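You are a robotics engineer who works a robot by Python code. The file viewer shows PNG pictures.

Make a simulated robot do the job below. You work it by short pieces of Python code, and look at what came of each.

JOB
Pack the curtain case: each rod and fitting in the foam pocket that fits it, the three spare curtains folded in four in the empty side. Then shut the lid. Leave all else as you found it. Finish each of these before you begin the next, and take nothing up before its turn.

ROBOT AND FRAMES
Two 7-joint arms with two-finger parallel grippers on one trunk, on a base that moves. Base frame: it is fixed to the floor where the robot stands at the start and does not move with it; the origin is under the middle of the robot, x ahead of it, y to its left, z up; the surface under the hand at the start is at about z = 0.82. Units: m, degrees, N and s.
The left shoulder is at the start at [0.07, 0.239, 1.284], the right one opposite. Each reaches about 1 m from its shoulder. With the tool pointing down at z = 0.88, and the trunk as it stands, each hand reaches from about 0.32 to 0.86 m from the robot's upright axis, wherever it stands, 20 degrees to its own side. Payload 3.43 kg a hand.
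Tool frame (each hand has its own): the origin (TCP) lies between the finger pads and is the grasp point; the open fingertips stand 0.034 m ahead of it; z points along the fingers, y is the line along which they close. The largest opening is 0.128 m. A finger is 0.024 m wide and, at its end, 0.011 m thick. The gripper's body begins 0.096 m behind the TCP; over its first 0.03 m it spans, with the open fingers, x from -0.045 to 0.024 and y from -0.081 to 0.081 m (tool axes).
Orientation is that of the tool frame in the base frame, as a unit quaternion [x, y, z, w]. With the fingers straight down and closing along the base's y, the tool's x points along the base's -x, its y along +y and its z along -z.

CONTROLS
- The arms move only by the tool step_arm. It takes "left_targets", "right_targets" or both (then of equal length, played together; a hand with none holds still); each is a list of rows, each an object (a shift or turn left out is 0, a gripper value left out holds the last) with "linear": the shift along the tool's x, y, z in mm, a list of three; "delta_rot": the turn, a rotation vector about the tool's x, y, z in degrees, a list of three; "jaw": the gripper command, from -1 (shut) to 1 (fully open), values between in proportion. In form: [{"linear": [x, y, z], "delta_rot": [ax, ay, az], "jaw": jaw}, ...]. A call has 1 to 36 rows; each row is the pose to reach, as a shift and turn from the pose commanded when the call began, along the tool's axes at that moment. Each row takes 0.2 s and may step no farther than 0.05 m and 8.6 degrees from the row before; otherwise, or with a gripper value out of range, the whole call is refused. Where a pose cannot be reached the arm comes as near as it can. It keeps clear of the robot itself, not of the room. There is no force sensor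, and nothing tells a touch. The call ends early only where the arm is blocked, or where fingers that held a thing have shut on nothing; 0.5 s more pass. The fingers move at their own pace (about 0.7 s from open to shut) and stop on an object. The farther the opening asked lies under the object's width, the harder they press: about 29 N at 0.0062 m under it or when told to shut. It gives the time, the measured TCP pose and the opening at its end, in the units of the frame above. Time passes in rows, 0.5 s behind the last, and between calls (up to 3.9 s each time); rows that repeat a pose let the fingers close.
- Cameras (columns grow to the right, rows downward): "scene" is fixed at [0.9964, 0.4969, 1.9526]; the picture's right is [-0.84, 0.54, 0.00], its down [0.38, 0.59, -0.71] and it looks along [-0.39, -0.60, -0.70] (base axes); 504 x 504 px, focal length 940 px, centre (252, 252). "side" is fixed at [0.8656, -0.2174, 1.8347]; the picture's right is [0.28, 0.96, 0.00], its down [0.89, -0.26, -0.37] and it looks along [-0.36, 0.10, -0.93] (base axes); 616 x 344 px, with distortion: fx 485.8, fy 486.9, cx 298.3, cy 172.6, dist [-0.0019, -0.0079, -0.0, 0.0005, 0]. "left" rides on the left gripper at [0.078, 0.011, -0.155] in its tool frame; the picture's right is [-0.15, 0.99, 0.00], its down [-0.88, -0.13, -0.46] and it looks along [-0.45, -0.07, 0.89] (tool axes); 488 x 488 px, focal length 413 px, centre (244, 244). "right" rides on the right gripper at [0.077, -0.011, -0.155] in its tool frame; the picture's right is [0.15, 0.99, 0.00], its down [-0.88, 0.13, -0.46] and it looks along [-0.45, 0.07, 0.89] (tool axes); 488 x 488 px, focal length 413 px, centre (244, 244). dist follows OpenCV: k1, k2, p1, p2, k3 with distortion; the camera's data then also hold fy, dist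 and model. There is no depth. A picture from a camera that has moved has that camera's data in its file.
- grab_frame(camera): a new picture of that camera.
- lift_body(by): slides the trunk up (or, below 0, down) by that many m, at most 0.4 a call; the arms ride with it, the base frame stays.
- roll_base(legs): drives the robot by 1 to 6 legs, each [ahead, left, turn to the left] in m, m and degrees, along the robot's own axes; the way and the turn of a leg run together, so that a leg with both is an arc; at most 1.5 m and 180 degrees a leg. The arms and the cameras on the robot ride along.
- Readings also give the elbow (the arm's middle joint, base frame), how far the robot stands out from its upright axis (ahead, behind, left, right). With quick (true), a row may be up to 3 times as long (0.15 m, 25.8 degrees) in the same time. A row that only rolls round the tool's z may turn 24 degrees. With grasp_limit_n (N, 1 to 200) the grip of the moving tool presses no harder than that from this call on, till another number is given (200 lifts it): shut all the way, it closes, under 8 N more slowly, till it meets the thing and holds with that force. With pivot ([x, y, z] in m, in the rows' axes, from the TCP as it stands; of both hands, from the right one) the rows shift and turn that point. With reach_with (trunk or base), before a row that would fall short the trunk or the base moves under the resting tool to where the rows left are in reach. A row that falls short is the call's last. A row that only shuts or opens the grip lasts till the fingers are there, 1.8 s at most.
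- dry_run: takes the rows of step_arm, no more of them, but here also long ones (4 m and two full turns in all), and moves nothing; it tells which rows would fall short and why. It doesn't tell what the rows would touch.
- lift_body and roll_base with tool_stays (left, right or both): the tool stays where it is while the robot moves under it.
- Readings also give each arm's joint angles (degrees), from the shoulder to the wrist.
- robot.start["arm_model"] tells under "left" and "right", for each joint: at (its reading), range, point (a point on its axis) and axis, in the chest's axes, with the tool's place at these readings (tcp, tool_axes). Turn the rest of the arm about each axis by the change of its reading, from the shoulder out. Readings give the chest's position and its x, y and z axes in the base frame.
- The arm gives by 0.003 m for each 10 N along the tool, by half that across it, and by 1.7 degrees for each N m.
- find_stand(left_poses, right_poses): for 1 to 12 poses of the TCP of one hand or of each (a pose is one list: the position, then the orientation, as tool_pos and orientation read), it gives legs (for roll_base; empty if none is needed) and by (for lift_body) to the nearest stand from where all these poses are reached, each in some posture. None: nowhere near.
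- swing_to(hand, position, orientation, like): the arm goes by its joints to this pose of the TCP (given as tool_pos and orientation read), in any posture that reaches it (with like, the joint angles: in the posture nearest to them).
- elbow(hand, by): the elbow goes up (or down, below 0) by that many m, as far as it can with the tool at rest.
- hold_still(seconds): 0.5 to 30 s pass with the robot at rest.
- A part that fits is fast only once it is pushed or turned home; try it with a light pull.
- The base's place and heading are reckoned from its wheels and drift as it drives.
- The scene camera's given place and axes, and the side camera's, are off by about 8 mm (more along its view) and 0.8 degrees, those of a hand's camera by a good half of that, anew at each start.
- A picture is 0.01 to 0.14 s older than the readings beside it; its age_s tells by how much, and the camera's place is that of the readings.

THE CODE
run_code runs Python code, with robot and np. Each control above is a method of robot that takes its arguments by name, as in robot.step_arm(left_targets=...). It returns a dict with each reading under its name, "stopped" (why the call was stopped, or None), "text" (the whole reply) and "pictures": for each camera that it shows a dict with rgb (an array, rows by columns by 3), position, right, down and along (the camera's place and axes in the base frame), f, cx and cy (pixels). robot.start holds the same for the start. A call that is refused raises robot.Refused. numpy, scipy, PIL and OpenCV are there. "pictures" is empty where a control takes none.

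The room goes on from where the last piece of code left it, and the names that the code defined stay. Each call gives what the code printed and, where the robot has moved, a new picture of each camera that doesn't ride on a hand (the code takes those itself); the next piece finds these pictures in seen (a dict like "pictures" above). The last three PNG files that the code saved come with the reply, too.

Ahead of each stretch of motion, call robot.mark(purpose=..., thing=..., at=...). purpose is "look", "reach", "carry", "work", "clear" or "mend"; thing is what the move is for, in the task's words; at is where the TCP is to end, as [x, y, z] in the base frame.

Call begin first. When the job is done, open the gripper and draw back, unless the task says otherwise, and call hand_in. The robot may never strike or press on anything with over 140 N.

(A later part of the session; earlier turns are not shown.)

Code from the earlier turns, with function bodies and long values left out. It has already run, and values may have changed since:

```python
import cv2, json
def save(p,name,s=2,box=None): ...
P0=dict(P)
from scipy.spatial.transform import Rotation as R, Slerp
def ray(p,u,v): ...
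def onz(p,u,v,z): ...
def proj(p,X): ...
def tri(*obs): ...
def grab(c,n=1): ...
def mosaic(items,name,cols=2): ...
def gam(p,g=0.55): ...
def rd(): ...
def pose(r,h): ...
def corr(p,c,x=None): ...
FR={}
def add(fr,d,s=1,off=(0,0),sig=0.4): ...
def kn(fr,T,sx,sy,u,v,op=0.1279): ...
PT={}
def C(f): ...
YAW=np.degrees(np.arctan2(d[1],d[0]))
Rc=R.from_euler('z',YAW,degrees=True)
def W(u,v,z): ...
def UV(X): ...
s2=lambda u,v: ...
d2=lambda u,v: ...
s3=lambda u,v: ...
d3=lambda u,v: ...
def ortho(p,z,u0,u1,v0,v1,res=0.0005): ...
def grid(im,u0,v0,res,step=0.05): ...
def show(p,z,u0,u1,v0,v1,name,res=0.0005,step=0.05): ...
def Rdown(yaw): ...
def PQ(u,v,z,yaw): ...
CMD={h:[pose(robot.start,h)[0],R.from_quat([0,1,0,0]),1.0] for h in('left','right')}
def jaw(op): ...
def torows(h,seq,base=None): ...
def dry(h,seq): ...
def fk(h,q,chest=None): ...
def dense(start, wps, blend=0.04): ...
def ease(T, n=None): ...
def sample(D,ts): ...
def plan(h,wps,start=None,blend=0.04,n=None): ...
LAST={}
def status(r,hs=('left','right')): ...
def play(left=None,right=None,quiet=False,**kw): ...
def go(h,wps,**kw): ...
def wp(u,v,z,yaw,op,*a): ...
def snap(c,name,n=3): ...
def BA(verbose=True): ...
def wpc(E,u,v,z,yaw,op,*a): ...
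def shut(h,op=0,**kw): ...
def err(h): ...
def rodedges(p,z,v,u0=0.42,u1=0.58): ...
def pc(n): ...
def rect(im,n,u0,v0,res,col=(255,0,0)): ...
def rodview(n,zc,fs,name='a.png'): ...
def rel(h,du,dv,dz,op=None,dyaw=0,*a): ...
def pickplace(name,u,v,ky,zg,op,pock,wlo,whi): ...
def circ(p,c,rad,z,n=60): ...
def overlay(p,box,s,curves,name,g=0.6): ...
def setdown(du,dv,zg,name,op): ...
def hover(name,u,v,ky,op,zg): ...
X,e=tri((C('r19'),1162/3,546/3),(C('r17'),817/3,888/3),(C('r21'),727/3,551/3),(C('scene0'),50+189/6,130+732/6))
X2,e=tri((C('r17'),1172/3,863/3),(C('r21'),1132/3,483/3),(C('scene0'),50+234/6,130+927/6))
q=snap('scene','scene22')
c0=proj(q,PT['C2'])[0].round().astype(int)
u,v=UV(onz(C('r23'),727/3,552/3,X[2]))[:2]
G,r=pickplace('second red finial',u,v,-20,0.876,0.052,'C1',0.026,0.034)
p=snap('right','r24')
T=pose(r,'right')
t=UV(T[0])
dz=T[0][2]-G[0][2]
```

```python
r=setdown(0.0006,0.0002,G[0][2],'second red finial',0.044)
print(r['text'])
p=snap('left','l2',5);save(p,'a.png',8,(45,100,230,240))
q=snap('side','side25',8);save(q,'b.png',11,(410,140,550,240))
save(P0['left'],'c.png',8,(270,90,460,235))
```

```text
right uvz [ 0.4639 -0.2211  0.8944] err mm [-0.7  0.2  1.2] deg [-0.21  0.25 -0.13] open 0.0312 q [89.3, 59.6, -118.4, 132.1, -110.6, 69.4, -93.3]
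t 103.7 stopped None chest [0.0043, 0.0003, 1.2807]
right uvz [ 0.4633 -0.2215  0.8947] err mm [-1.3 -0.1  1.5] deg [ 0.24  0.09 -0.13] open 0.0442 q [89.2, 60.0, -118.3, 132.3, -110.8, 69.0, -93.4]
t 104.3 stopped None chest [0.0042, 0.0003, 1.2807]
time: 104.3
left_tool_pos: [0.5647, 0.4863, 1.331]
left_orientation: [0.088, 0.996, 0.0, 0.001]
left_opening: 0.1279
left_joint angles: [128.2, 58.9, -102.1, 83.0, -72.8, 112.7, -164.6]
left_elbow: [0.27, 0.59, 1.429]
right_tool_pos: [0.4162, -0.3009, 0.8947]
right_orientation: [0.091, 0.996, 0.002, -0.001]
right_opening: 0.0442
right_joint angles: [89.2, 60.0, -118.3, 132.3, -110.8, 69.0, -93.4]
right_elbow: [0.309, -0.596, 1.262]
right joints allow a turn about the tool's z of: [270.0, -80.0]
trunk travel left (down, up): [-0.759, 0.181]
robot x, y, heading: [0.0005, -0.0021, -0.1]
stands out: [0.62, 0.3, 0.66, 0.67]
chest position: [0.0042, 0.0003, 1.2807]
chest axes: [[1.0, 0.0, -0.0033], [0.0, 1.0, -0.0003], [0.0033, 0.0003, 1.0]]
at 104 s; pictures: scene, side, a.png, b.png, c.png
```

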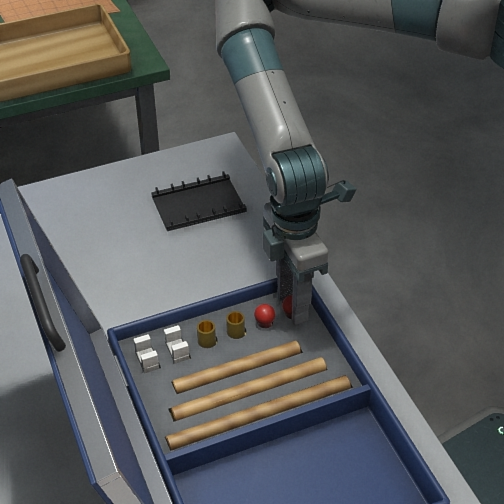

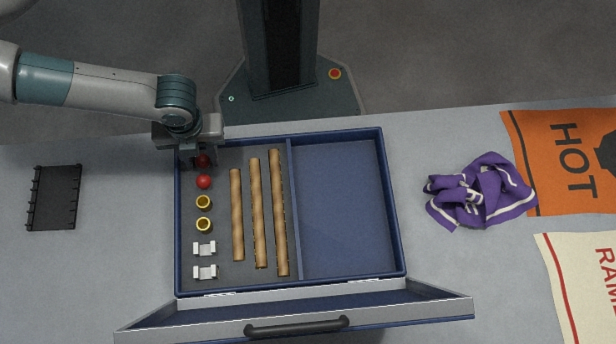

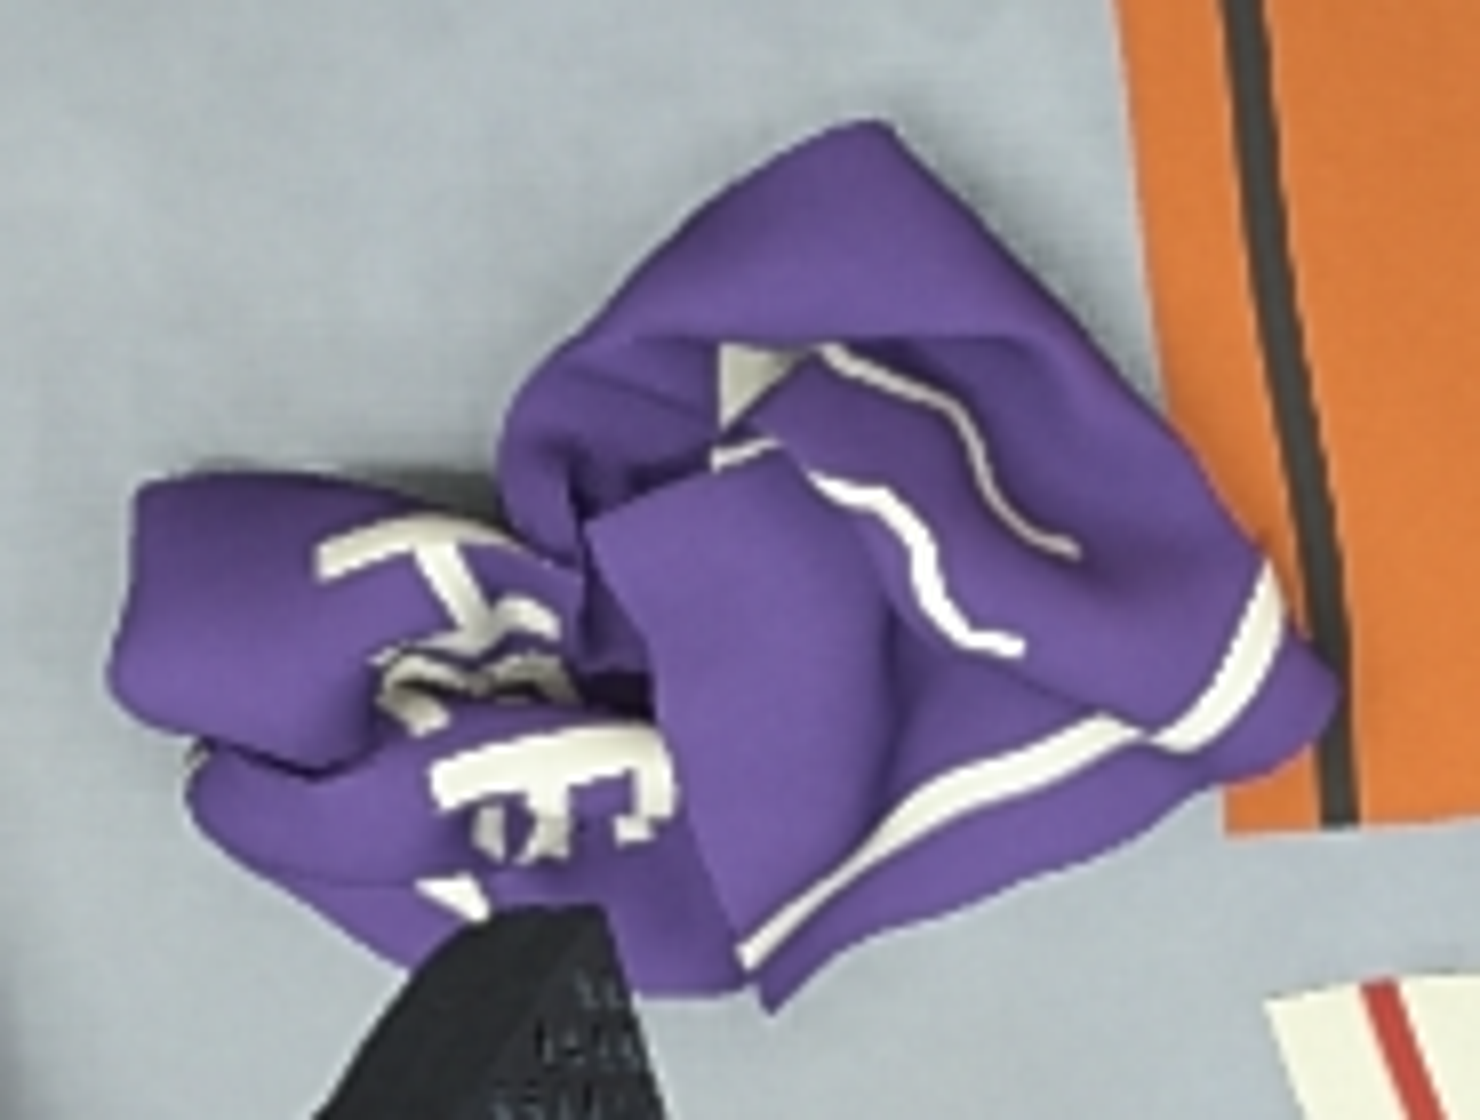

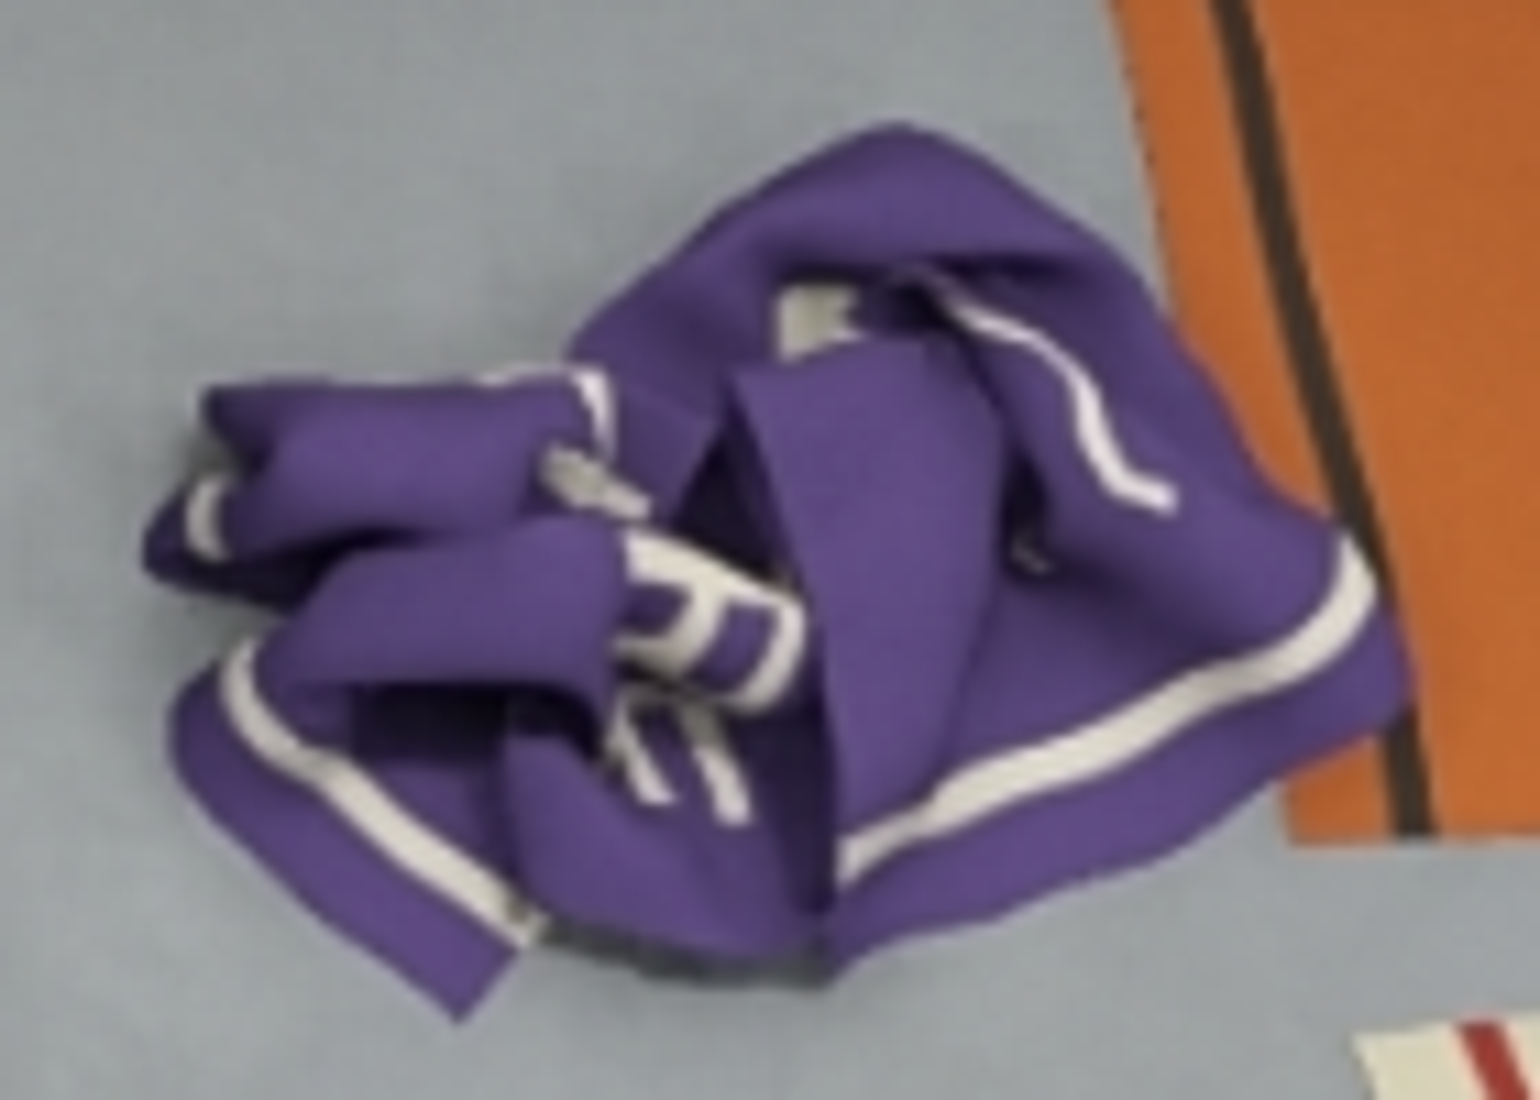

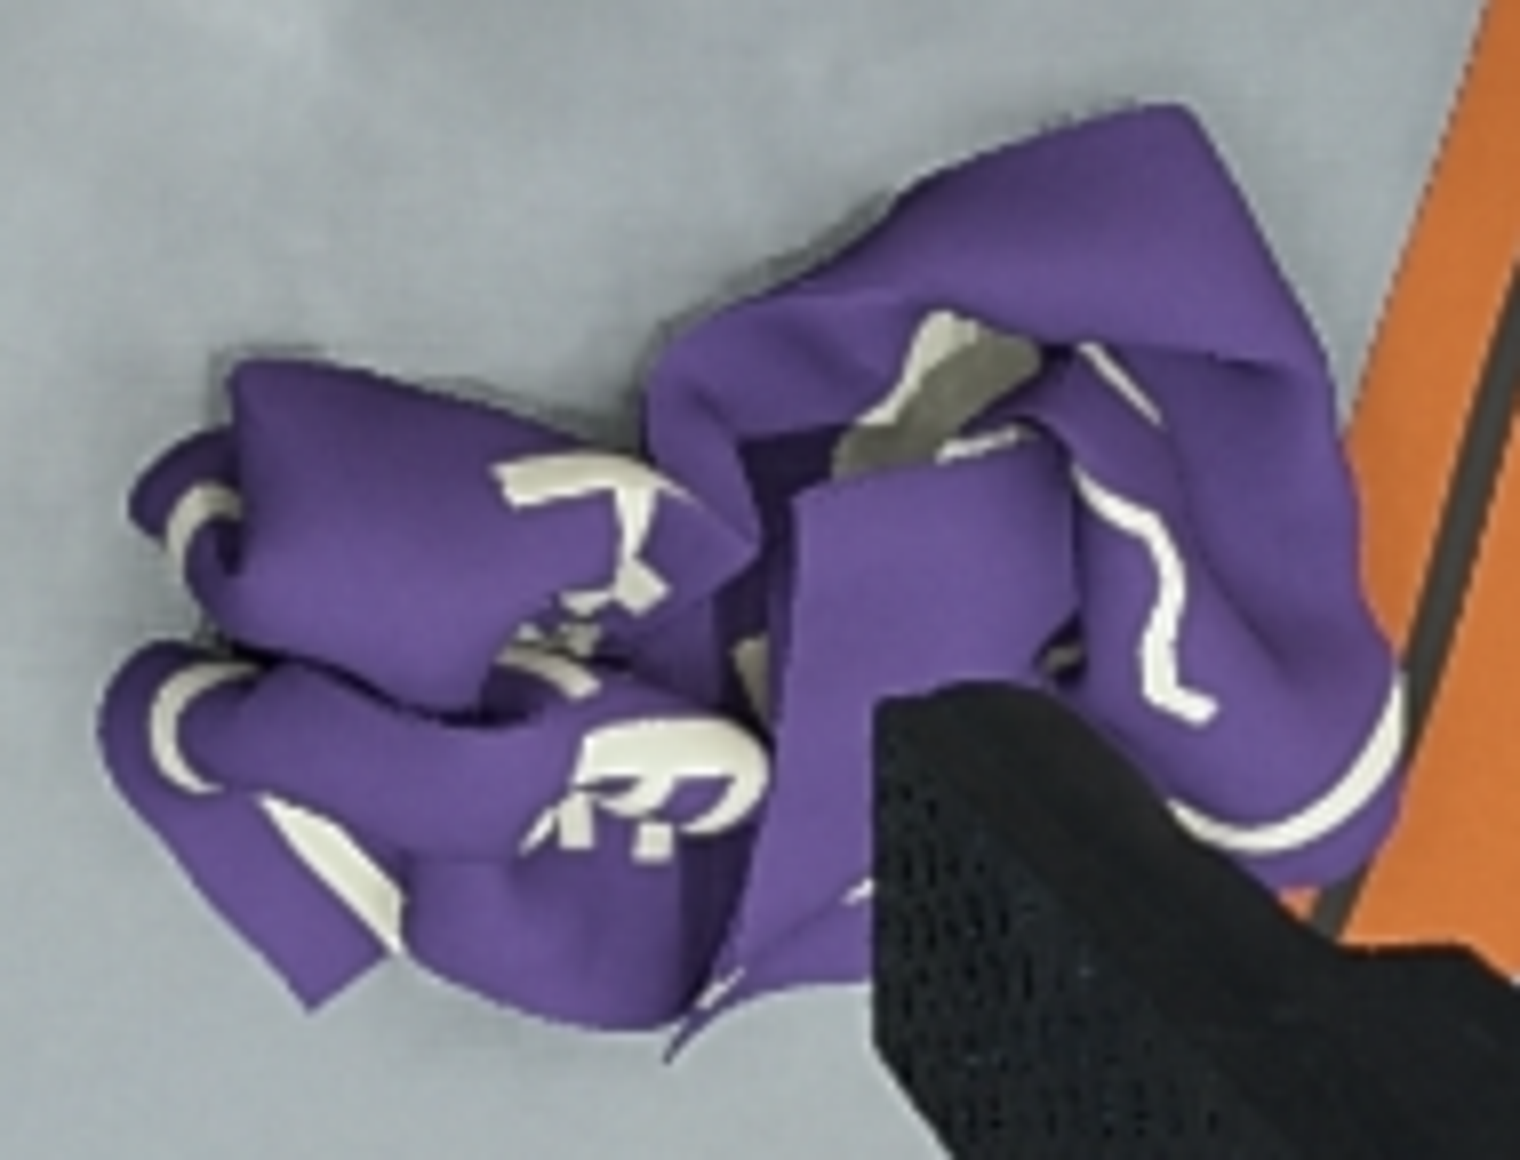

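```python
X,e=tri((C('side0'),692/3,296/3),(C('scene0'),1503/3,1289/3));print('led',X,e)
for z in (X[2],0.05):
    print(z,[onz(C('side0'),a/3,b/3,z)[:2].round(3).tolist() for a,b in [(637,300),(655,375),(735,175),(955,165),(1040,197),(1095,340)]])
    print('r0',[onz(C('right0'),a/2,b/2,z)[:2].round(3).tolist() for a,b in [(630,15),(700,35),(815,45),(880,0)]])
    print('l1',[onz(C('l1'),a/3,b/3,z)[:2].round(3).tolist() for a,b in [(0,100),(40,92),(255,20),(265,0)]])
print('floor seen',[UV(onz(C('side0'),a,b,0))[:2].round(2).tolist() for a,b in [(616,0),(616,95),(400,0),(400,112)]])
p=C('l2')
for nm,pt in dict(onr=(497,115),ofr=(595,613),ofl=(1337,531),onl=(1385,2),cnr=(608,675),cfr=(676,1016),cfl=(1302,959),cnl=(1335,597)).items(): print(nm,UV(onz(C('l1'),pt[0]/3,pt[1]/3,0.823)))
sdv=C('side25')
print('B',[ (UV(a),b) for a,b in [tri((p,45+768/8,100+1015/8),(C('left0'),270+665/8,90+1065/8),(sdv,410+828/11,140+975/11))]])
print('Bstripe',[ (UV(a),b) for a,b in [tri((p,45+742/8,100+960/8),(C('left0'),270+700/8,90+1003/8),(sdv,410+838/11,140+865/11))]])
print('peak',[ (UV(a),b) for a,b in [tri((p,45+586/8,100+522/8),(C('left0'),270+800/8,90+492/8),(sdv,410+735/11,140+375/11))]])
print('A',[ (UV(a),b) for a,b in [tri((C('left0'),270+310/8,90+1013/8),(sdv,410+458/11,140+1025/11))]])
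print('onr',[ (UV(a),b) for a,b in [tri((C('l1'),497/3,115/3),(C('left0'),932/2,43/2),(C('side0'),1499/3,334/3),(C('r14'),1393/3,1074/3))]])
save(gam(P0['side'],0.5),'a.png',3)
```

```text
led [-0.0818 -0.2046  0.2576] [0.0004, 0.0004]
0.25761727222989245 [[-0.095, -0.271], [0.012, -0.272], [-0.24, -0.112], [-0.179, 0.164], [-0.103, 0.255], [0.111, 0.257]]
r0 [[0.283, -0.137], [0.292, -0.048], [0.282, 0.094], [0.225, 0.156]]
l1 [[0.288, -0.106], [0.294, -0.069], [0.304, 0.138], [0.293, 0.153]]
0.05 [[-0.221, -0.279], [-0.1, -0.28], [-0.385, -0.099], [-0.315, 0.214], [-0.23, 0.316], [0.012, 0.319]]
r0 [[0.27, -0.108], [0.28, -0.002], [0.269, 0.166], [0.201, 0.239]]
l1 [[0.255, -0.21], [0.261, -0.167], [0.273, 0.075], [0.261, 0.093]]
floor seen [[-0.56, 1.6], [-0.06, 1.43], [-0.65, 0.58], [-0.06, 0.48]]
onr [0.3798 0.4756 0.823 ]
ofr [0.6388 0.474  0.823 ]
ofl [0.6478 0.8932 0.823 ]
onl [0.3907 0.8939 0.823 ]
cnr [0.6784 0.4742 0.823 ]
cfr [0.9377 0.4731 0.823 ]
cfl [0.9477 0.8948 0.823 ]
cnl [0.6877 0.8953 0.823 ]
B [(array([0.6612, 0.3683, 0.8355]), [0.0002, 0.0004, 0.0006])]
Bstripe [(array([0.6429, 0.3699, 0.8474]), [0.0004, 0.0004, 0.0004])]
peak [(array([0.5437, 0.3681, 0.8571]), [0.0008, 0.0008, 0.0012])]
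A [(array([0.6603, 0.3008, 0.8184]), [0.0005, 0.0005])]
onr [(array([0.3798, 0.4749, 0.8195]), [0.0001, 0.001, 0.0005, 0.0006])]
at 104 s; pictures: a.png
```

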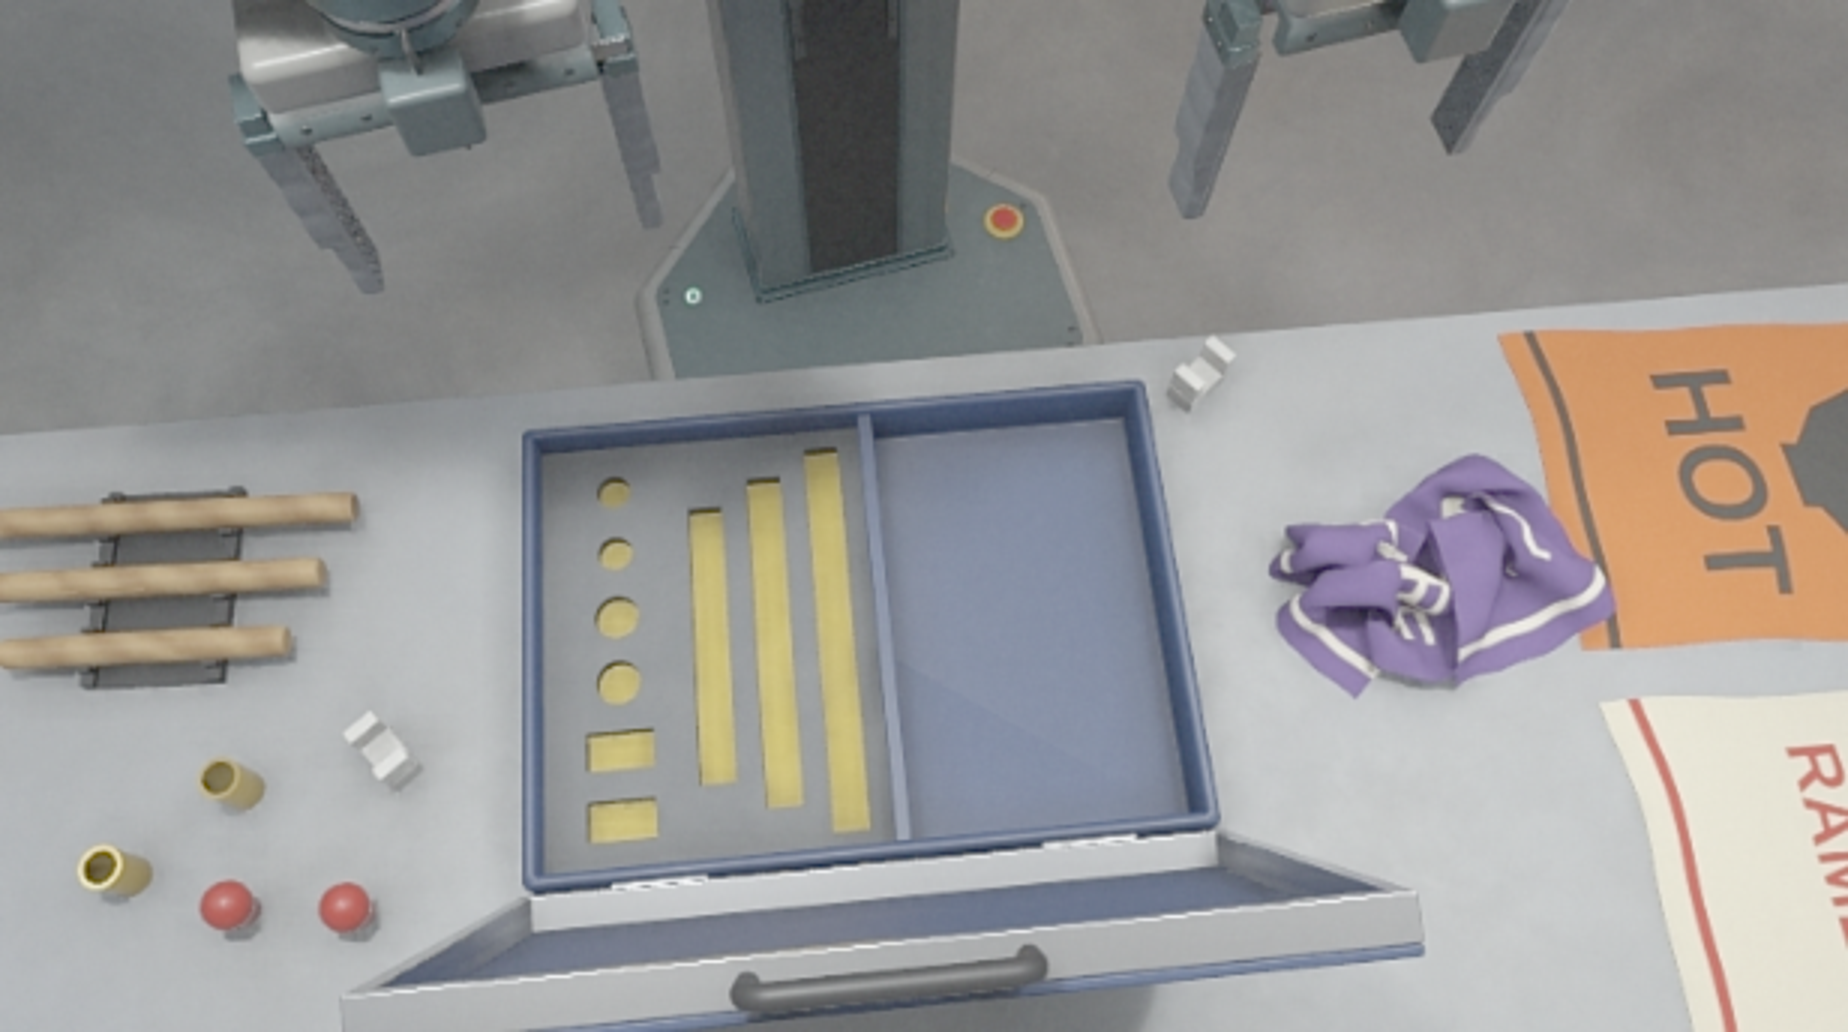

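```python
def Rb(yaw): return R.from_euler('z',yaw,degrees=True)*R.from_quat([0,1,0,0])
sr=plan('right',[rel('right',0,0,0.045,None,0,0.03),wp(0.455,-0.20,1.0,-5,0.05,0.04),(np.array([0.39,-0.06,1.02]),Rb(-90),jaw(0.06),0.04)])
sl=plan('left',[(np.array([0.40,0.325,1.02]),Rb(90),jaw(0.06),0.04)],n=len(sr))
print(len(sr),robot.dry_run(left_targets=torows('left',sl),right_targets=torows('right',sr))['text'])
robot.mark(purpose='reach',thing='orange curtain',at=list(map(float,W(0.39,0.49,0.856))))
r=play(left=sl,right=sr)
p=snap('left','l3');save(p,'a.png',2)
q=snap('scene','scene26',4);save(q,'b.png',5,(100,260,380,470))
```

```text
14 every row is in reach
left uvz [0.3341 0.3928 1.0202] err mm [-1.   1.6  0.2] deg [ 0.16  0.   -0.  ] open 0.0601 q [110.0, 67.4, -118.2, 139.6, -92.7, 78.2, -19.4]
right uvz [0.3927 0.0121 1.0209] err mm [-1.5  1.6  0.9] deg [-0.08 -0.24  0.16] open 0.0598 q [98.5, 22.9, -103.1, 135.2, -91.7, 77.7, 21.4]
t 108.5 stopped None chest [0.0043, 0.0015, 1.2784]
at 108 s; pictures: scene, side, a.png, b.png
```

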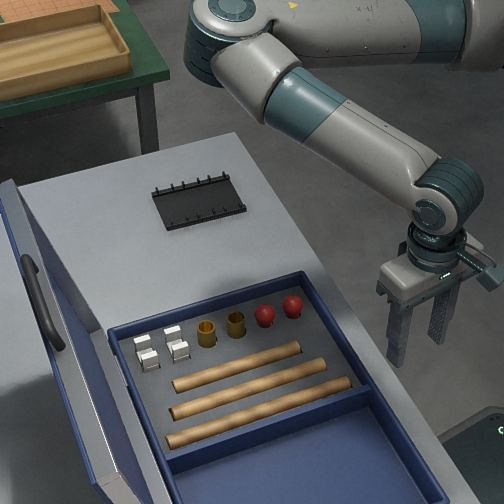

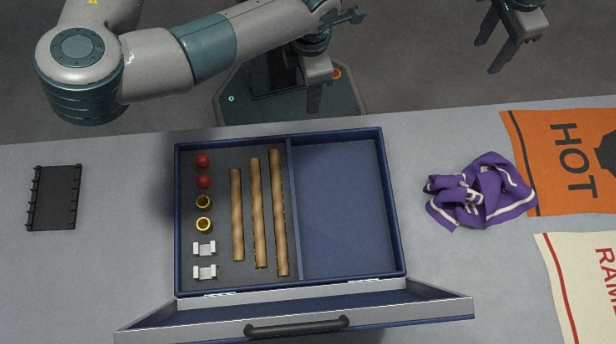

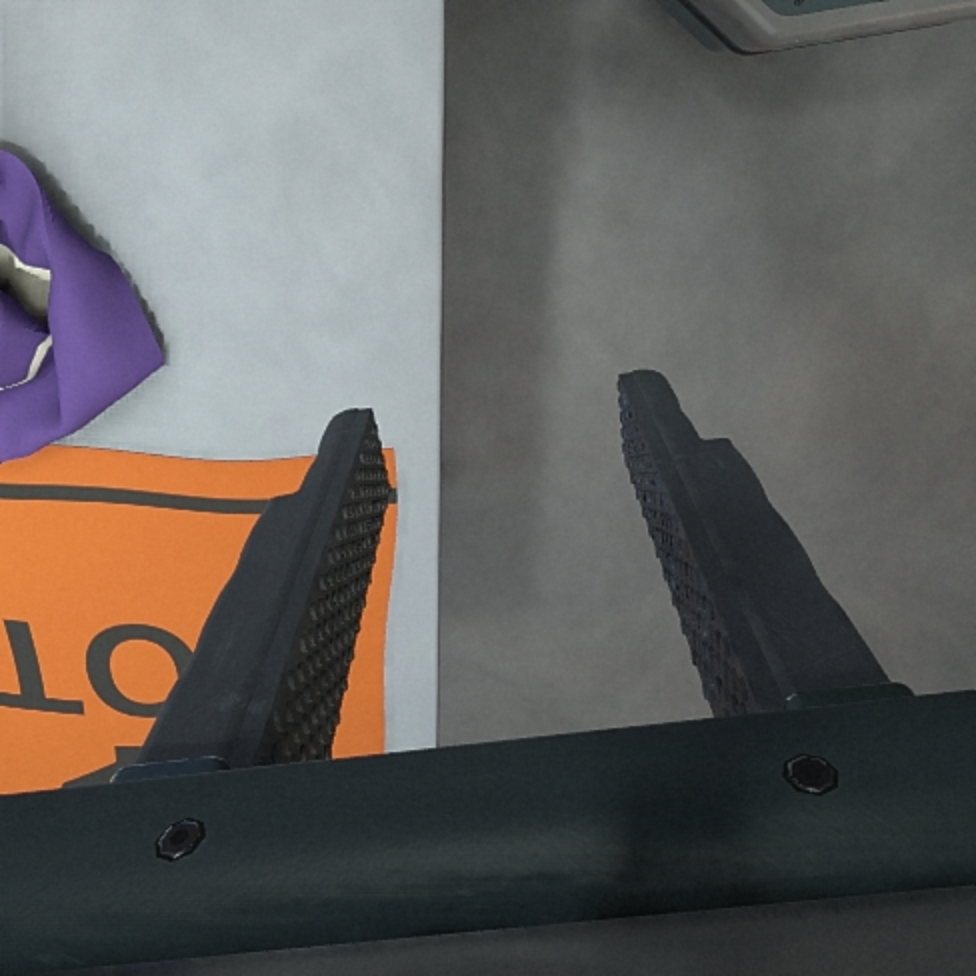

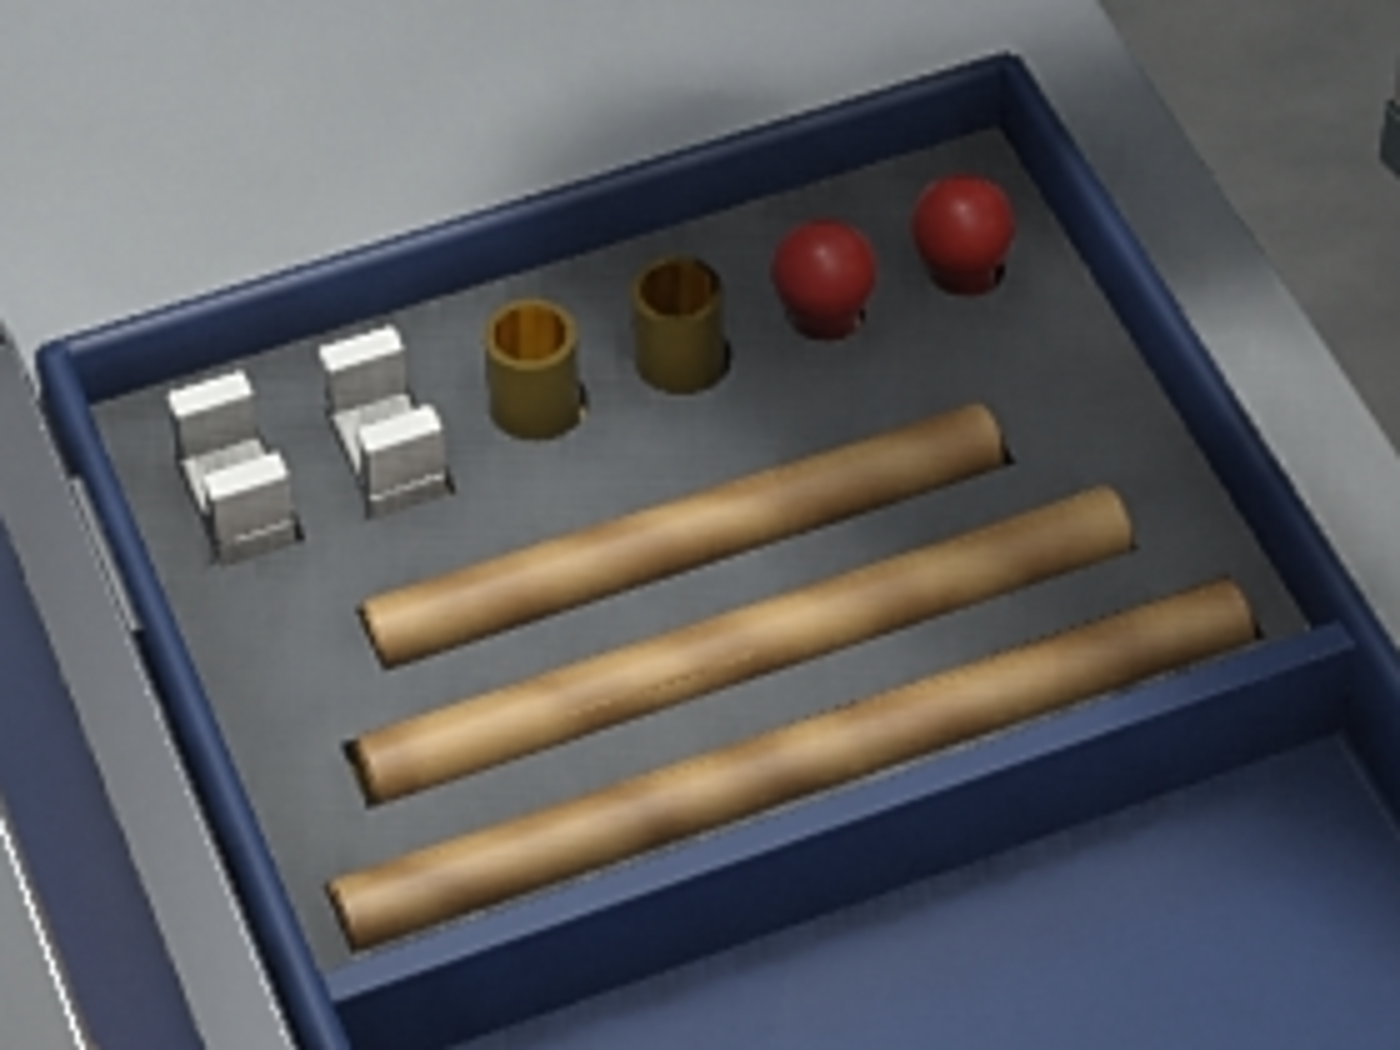

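```python
def basepose(r): return np.array(r['robot x, y, heading'],float)
def roll(tu,tv,head,**kw):
    b=basepose(LAST['r']);t=W(tu,tv,0)
    dth=head-b[2];a=R.from_euler('z',-(b[2]+dth/2),degrees=True).apply([t[0]-b[0],t[1]-b[1],0])
    r=robot.roll_base(legs=[[float(a[0]),float(a[1]),float(dth)]],**kw);LAST['r']=r
    b2=basepose(r);Q=R.from_euler('z',b2[2]-b[2],degrees=True)
    for h in CMD:
        if kw.get('tool_stays') in (h,'both'): continue
        CMD[h][0]=Q.apply(CMD[h][0]-[b[0],b[1],0])+[b2[0],b2[1],0];CMD[h][1]=Q*CMD[h][1]
    print('base',UV([b2[0],b2[1],0]),b2[2]);status(r);return r
r=roll(-0.02,0.55,YAW)
p=snap('left','l4');save(p,'a.png',2)
p=snap('right','r27');save(p,'b.png',2)
snap('side','side27',4)
```

```text
base [-0.018   0.5291  0.    ] -11.1
left uvz [0.3858 0.8533 1.0201] err mm [0.7 1.8 0.1] deg [ 0.09  0.07 -0.12] open 0.0601 q [110.0, 67.4, -118.2, 139.6, -92.6, 78.2, -19.3]
right uvz [0.3704 0.4691 1.0209] err mm [0.1 2.6 0.9] deg [-0.18 -0.15  0.13] open 0.0598 q [98.5, 22.9, -103.1, 135.2, -91.7, 77.8, 21.4]
t 112.2 stopped None chest [0.0829, 0.5275, 1.2784]
at 112 s; pictures: scene, side, a.png, b.png
```

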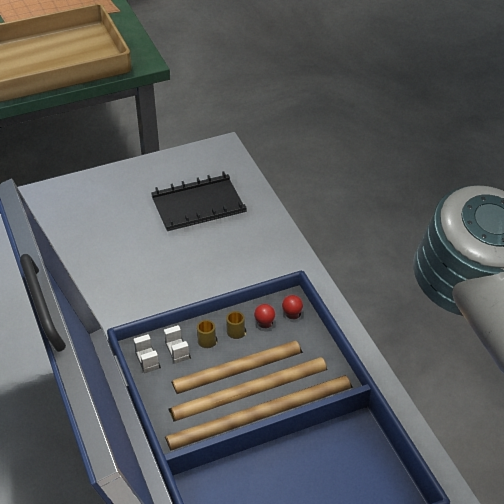

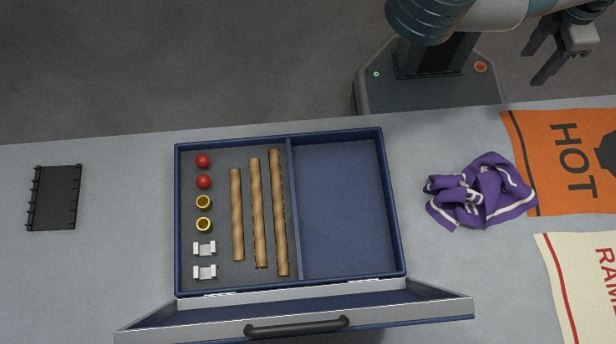

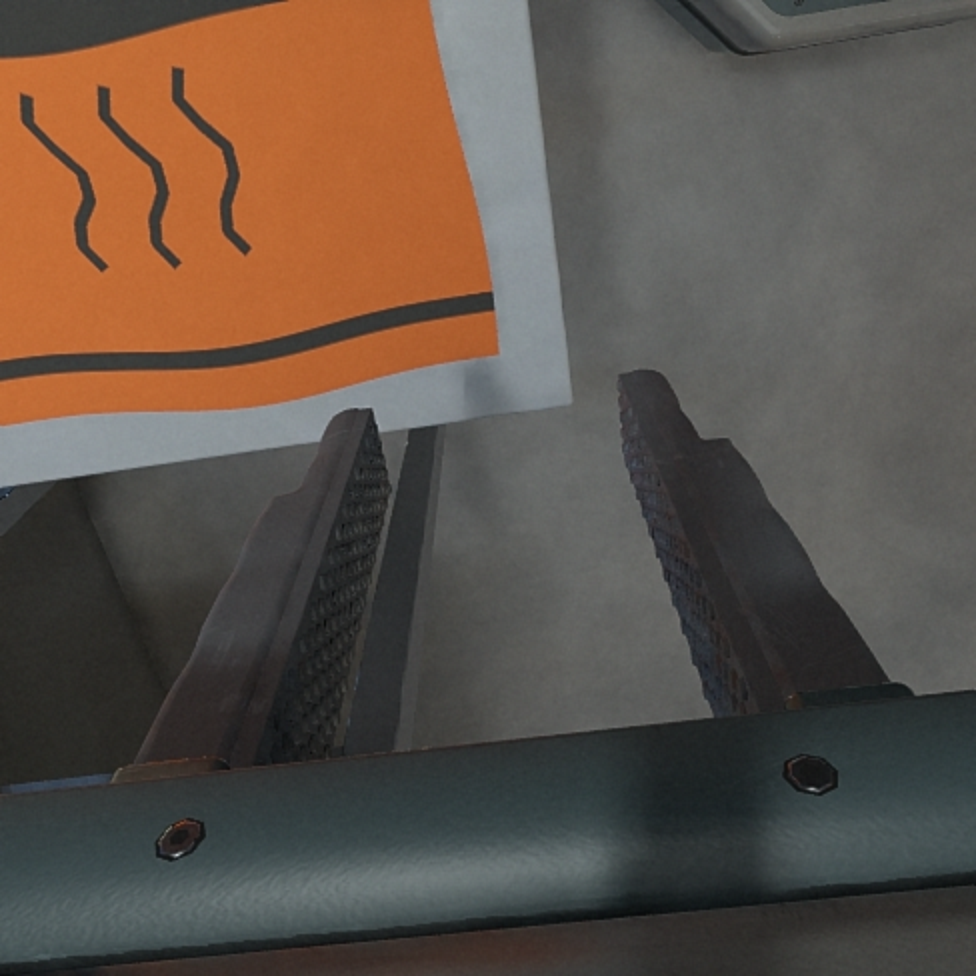

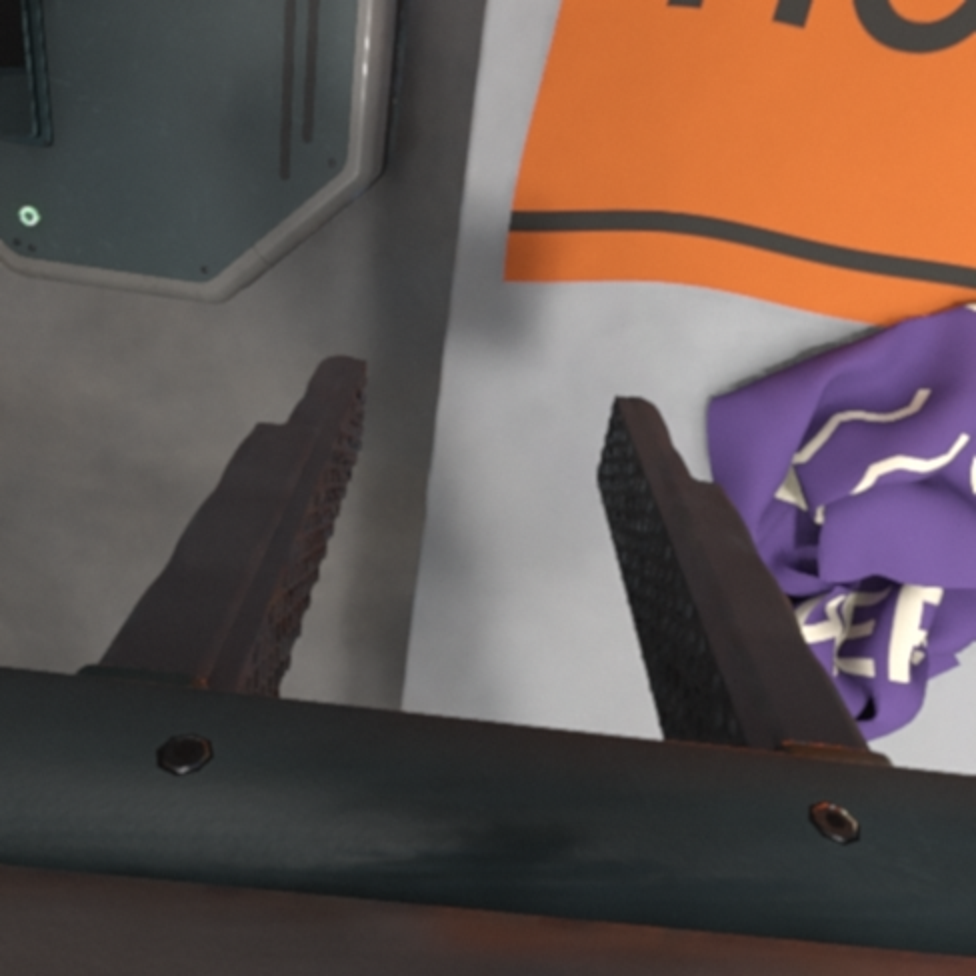

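```python
ZT=0.821
for z in (0.819,0.821,0.823):
  print(z,'new onr',UV(onz(C('r27'),504/2,281/2,z)),'onl',UV(onz(C('l4'),499/2,354/2,z)),'tc',UV(onz(C('l4'),572/2,403/2,z-0.001)),'edge',UV(onz(C('l4'),529/2,0,z-0.001)),UV(onz(C('r27'),486/2,0,z-0.001)),UV(onz(C('r27'),402/2,700/2,z-0.001)))
  print('   old onr',UV(onz(C('l3'),395/2,448/2,z)),UV(onz(C('r14'),1393/3,1074/3,z)),UV(onz(C('l1'),497/3,115/3,z)),'edge',UV(onz(C('l3'),443/2,0,z-0.001)),UV(onz(C('l3'),436/2,740/2,z-0.001)),'leftedge',UV(onz(C('l1'),1447/3,30/3,z)),UV(onz(C('l1'),1338/3,1040/3,z)))
show(C('l4'),ZT,0.34,0.58,0.72,0.94,'a.png',0.0002,0.02)
```

```text
0.819 new onr [0.3797 0.4647 0.819 ] onl [0.3885 0.8872 0.819 ] tc [0.3584 0.9163 0.818 ] edge [0.3568 0.7526 0.818 ] [0.3578 0.5677 0.818 ] [0.3567 0.2217 0.818 ]
   old onr [0.3778 0.475  0.819 ] [0.3804 0.4758 0.819 ] [0.3797 0.475  0.819 ] edge [0.3571 0.2897 0.818 ] [0.3569 0.6618 0.818 ] leftedge [0.4064 0.9258 0.819 ] [1.0262 0.9265 0.819 ]
0.821 new onr [0.3796 0.4652 0.821 ] onl [0.3884 0.8865 0.821 ] tc [0.3585 0.9154 0.82  ] edge [0.3569 0.7527 0.82  ] [0.3579 0.5676 0.82  ] [0.3567 0.2235 0.82  ]
   old onr [0.3776 0.4741 0.821 ] [0.3802 0.4735 0.821 ] [0.3797 0.4753 0.821 ] edge [0.357  0.2898 0.82  ] [0.3568 0.6599 0.82  ] leftedge [0.4064 0.9248 0.821 ] [1.0243 0.9255 0.821 ]
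0.823 new onr [0.3795 0.4657 0.823 ] onl [0.3883 0.8859 0.823 ] tc [0.3586 0.9146 0.822 ] edge [0.357  0.7528 0.822 ] [0.3579 0.5675 0.822 ] [0.3567 0.2254 0.822 ]
   old onr [0.3774 0.4732 0.823 ] [0.3799 0.4712 0.823 ] [0.3798 0.4756 0.823 ] edge [0.3569 0.2899 0.822 ] [0.3567 0.6579 0.822 ] leftedge [0.4063 0.9238 0.823 ] [1.0224 0.9245 0.823 ]
at 112 s; pictures: a.png
```

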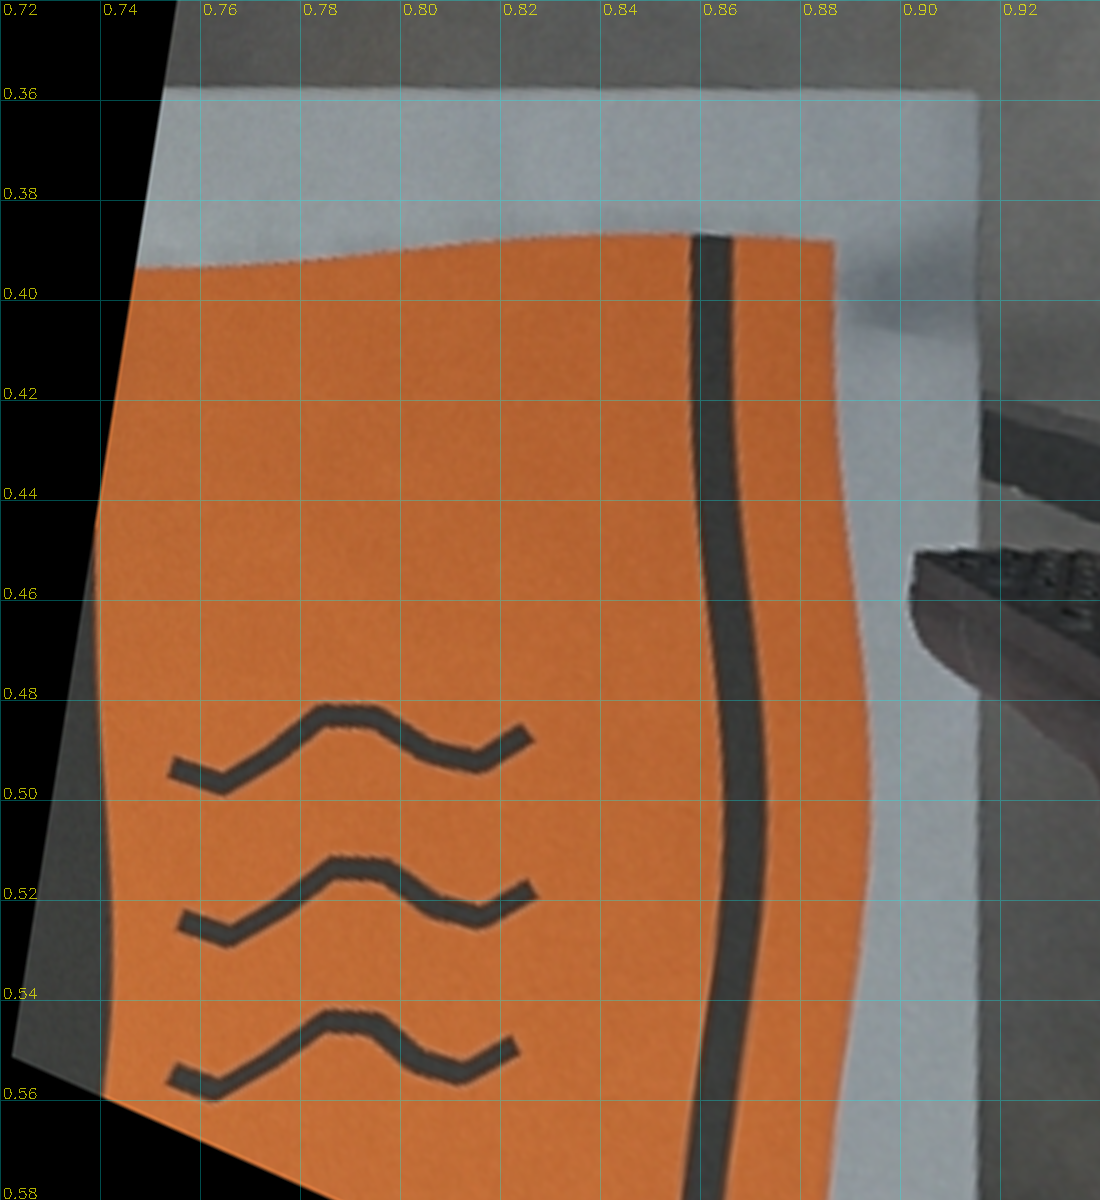

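```python
OFF=Rc.apply([0,-0.0098,0])
def W(u,v,z): return Rc.apply([u,v,z])+OFF
def UV(X): return Rc.inv().apply(np.array(X)-OFF)
OLD=set(FR)-{'l4','r27'}
def C(f):
    c,p=FR[f];q=corr(p,c)
    if c in('scene','side') or f in OLD: q['position']=q['position']+OFF
    return q
def ortho(p,z,u0,u1,v0,v1,res=0.0005):
    vs=np.arange(v0,v1,res)+res/2;us=np.arange(u0,u1,res)+res/2
    V,U=np.meshgrid(vs,us)
    X=Rc.apply(np.stack([U.ravel(),V.ravel(),np.full(U.size,z)],1))+OFF
    uv=proj(p,X).reshape(U.shape+(2,)).astype(np.float32)-0.5
    uv[((X-p['position'])@p['along']<0.01).reshape(U.shape)]=-10
    return cv2.remap(p['rgb'],uv[...,0],uv[...,1],cv2.INTER_CUBIC)
def rel(h,du,dv,dz,op=None,dyaw=0,*a):
    return (CMD[h][0]+Rc.apply([du,dv,dz]),R.from_euler('z',dyaw,degrees=True)*CMD[h][1],CMD[h][2] if op is None else jaw(op))+a
def both(L,Rr,**kw):
    DL,DR=dense(CMD['left'],L),dense(CMD['right'],Rr)
    n=int(np.ceil(max(DL[3][-1],DR[3][-1])+1));n=max(n,2)
    return play(left=sample(DL,ease(DL[3][-1],n)),right=sample(DR,ease(DR[3][-1],n)),**kw)
def look(tag,s=2,g=0.8):
    a=snap('left','l'+tag);b=snap('right','r'+tag);snap('side','s'+tag)
    mosaic([(gam(a,g),(0,0,488,400),s),(gam(b,g),(0,0,488,400),s)],'a.png');return a,b
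ZT=0.8205
print(UV(onz(C('r27'),504/2,281/2,ZT)),UV(onz(C('l4'),499/2,354/2,ZT)))
EL,ER=err('left'),err('right')
robot.mark(purpose='reach',thing='orange curtain',at=list(map(float,W(0.397,0.491,0.855))))
r=both([wpc(EL,0.405,0.880,0.92,90,0.045,0.035),wpc(EL,0.405,0.880,0.862,90,0.045,0.02)],[wpc(ER,0.397,0.491,0.92,-90,0.045,0.035),wpc(ER,0.397,0.491,0.862,-90,0.045,0.02)])
a,b=look('28')
```

```text
[0.3796 0.4749 0.8205] [0.3884 0.8965 0.8205]
left uvz [0.4044 0.8797 0.8619] err mm [ 0.1  1.7 -0. ] deg [ 0.4  -0.12 -0.04] open 0.045 q [88.2, 63.9, -122.0, 128.5, -113.5, 65.1, -19.0]
right uvz [0.3974 0.4901 0.862 ] err mm [0.4 1.6 0.9] deg [-0.18 -0.15  0.05] open 0.0447 q [82.6, 20.2, -113.7, 122.9, -111.1, 72.3, 16.8]
t 114.1 stopped None chest [0.0828, 0.5268, 1.2784]
at 114 s; pictures: scene, side, a.png
```

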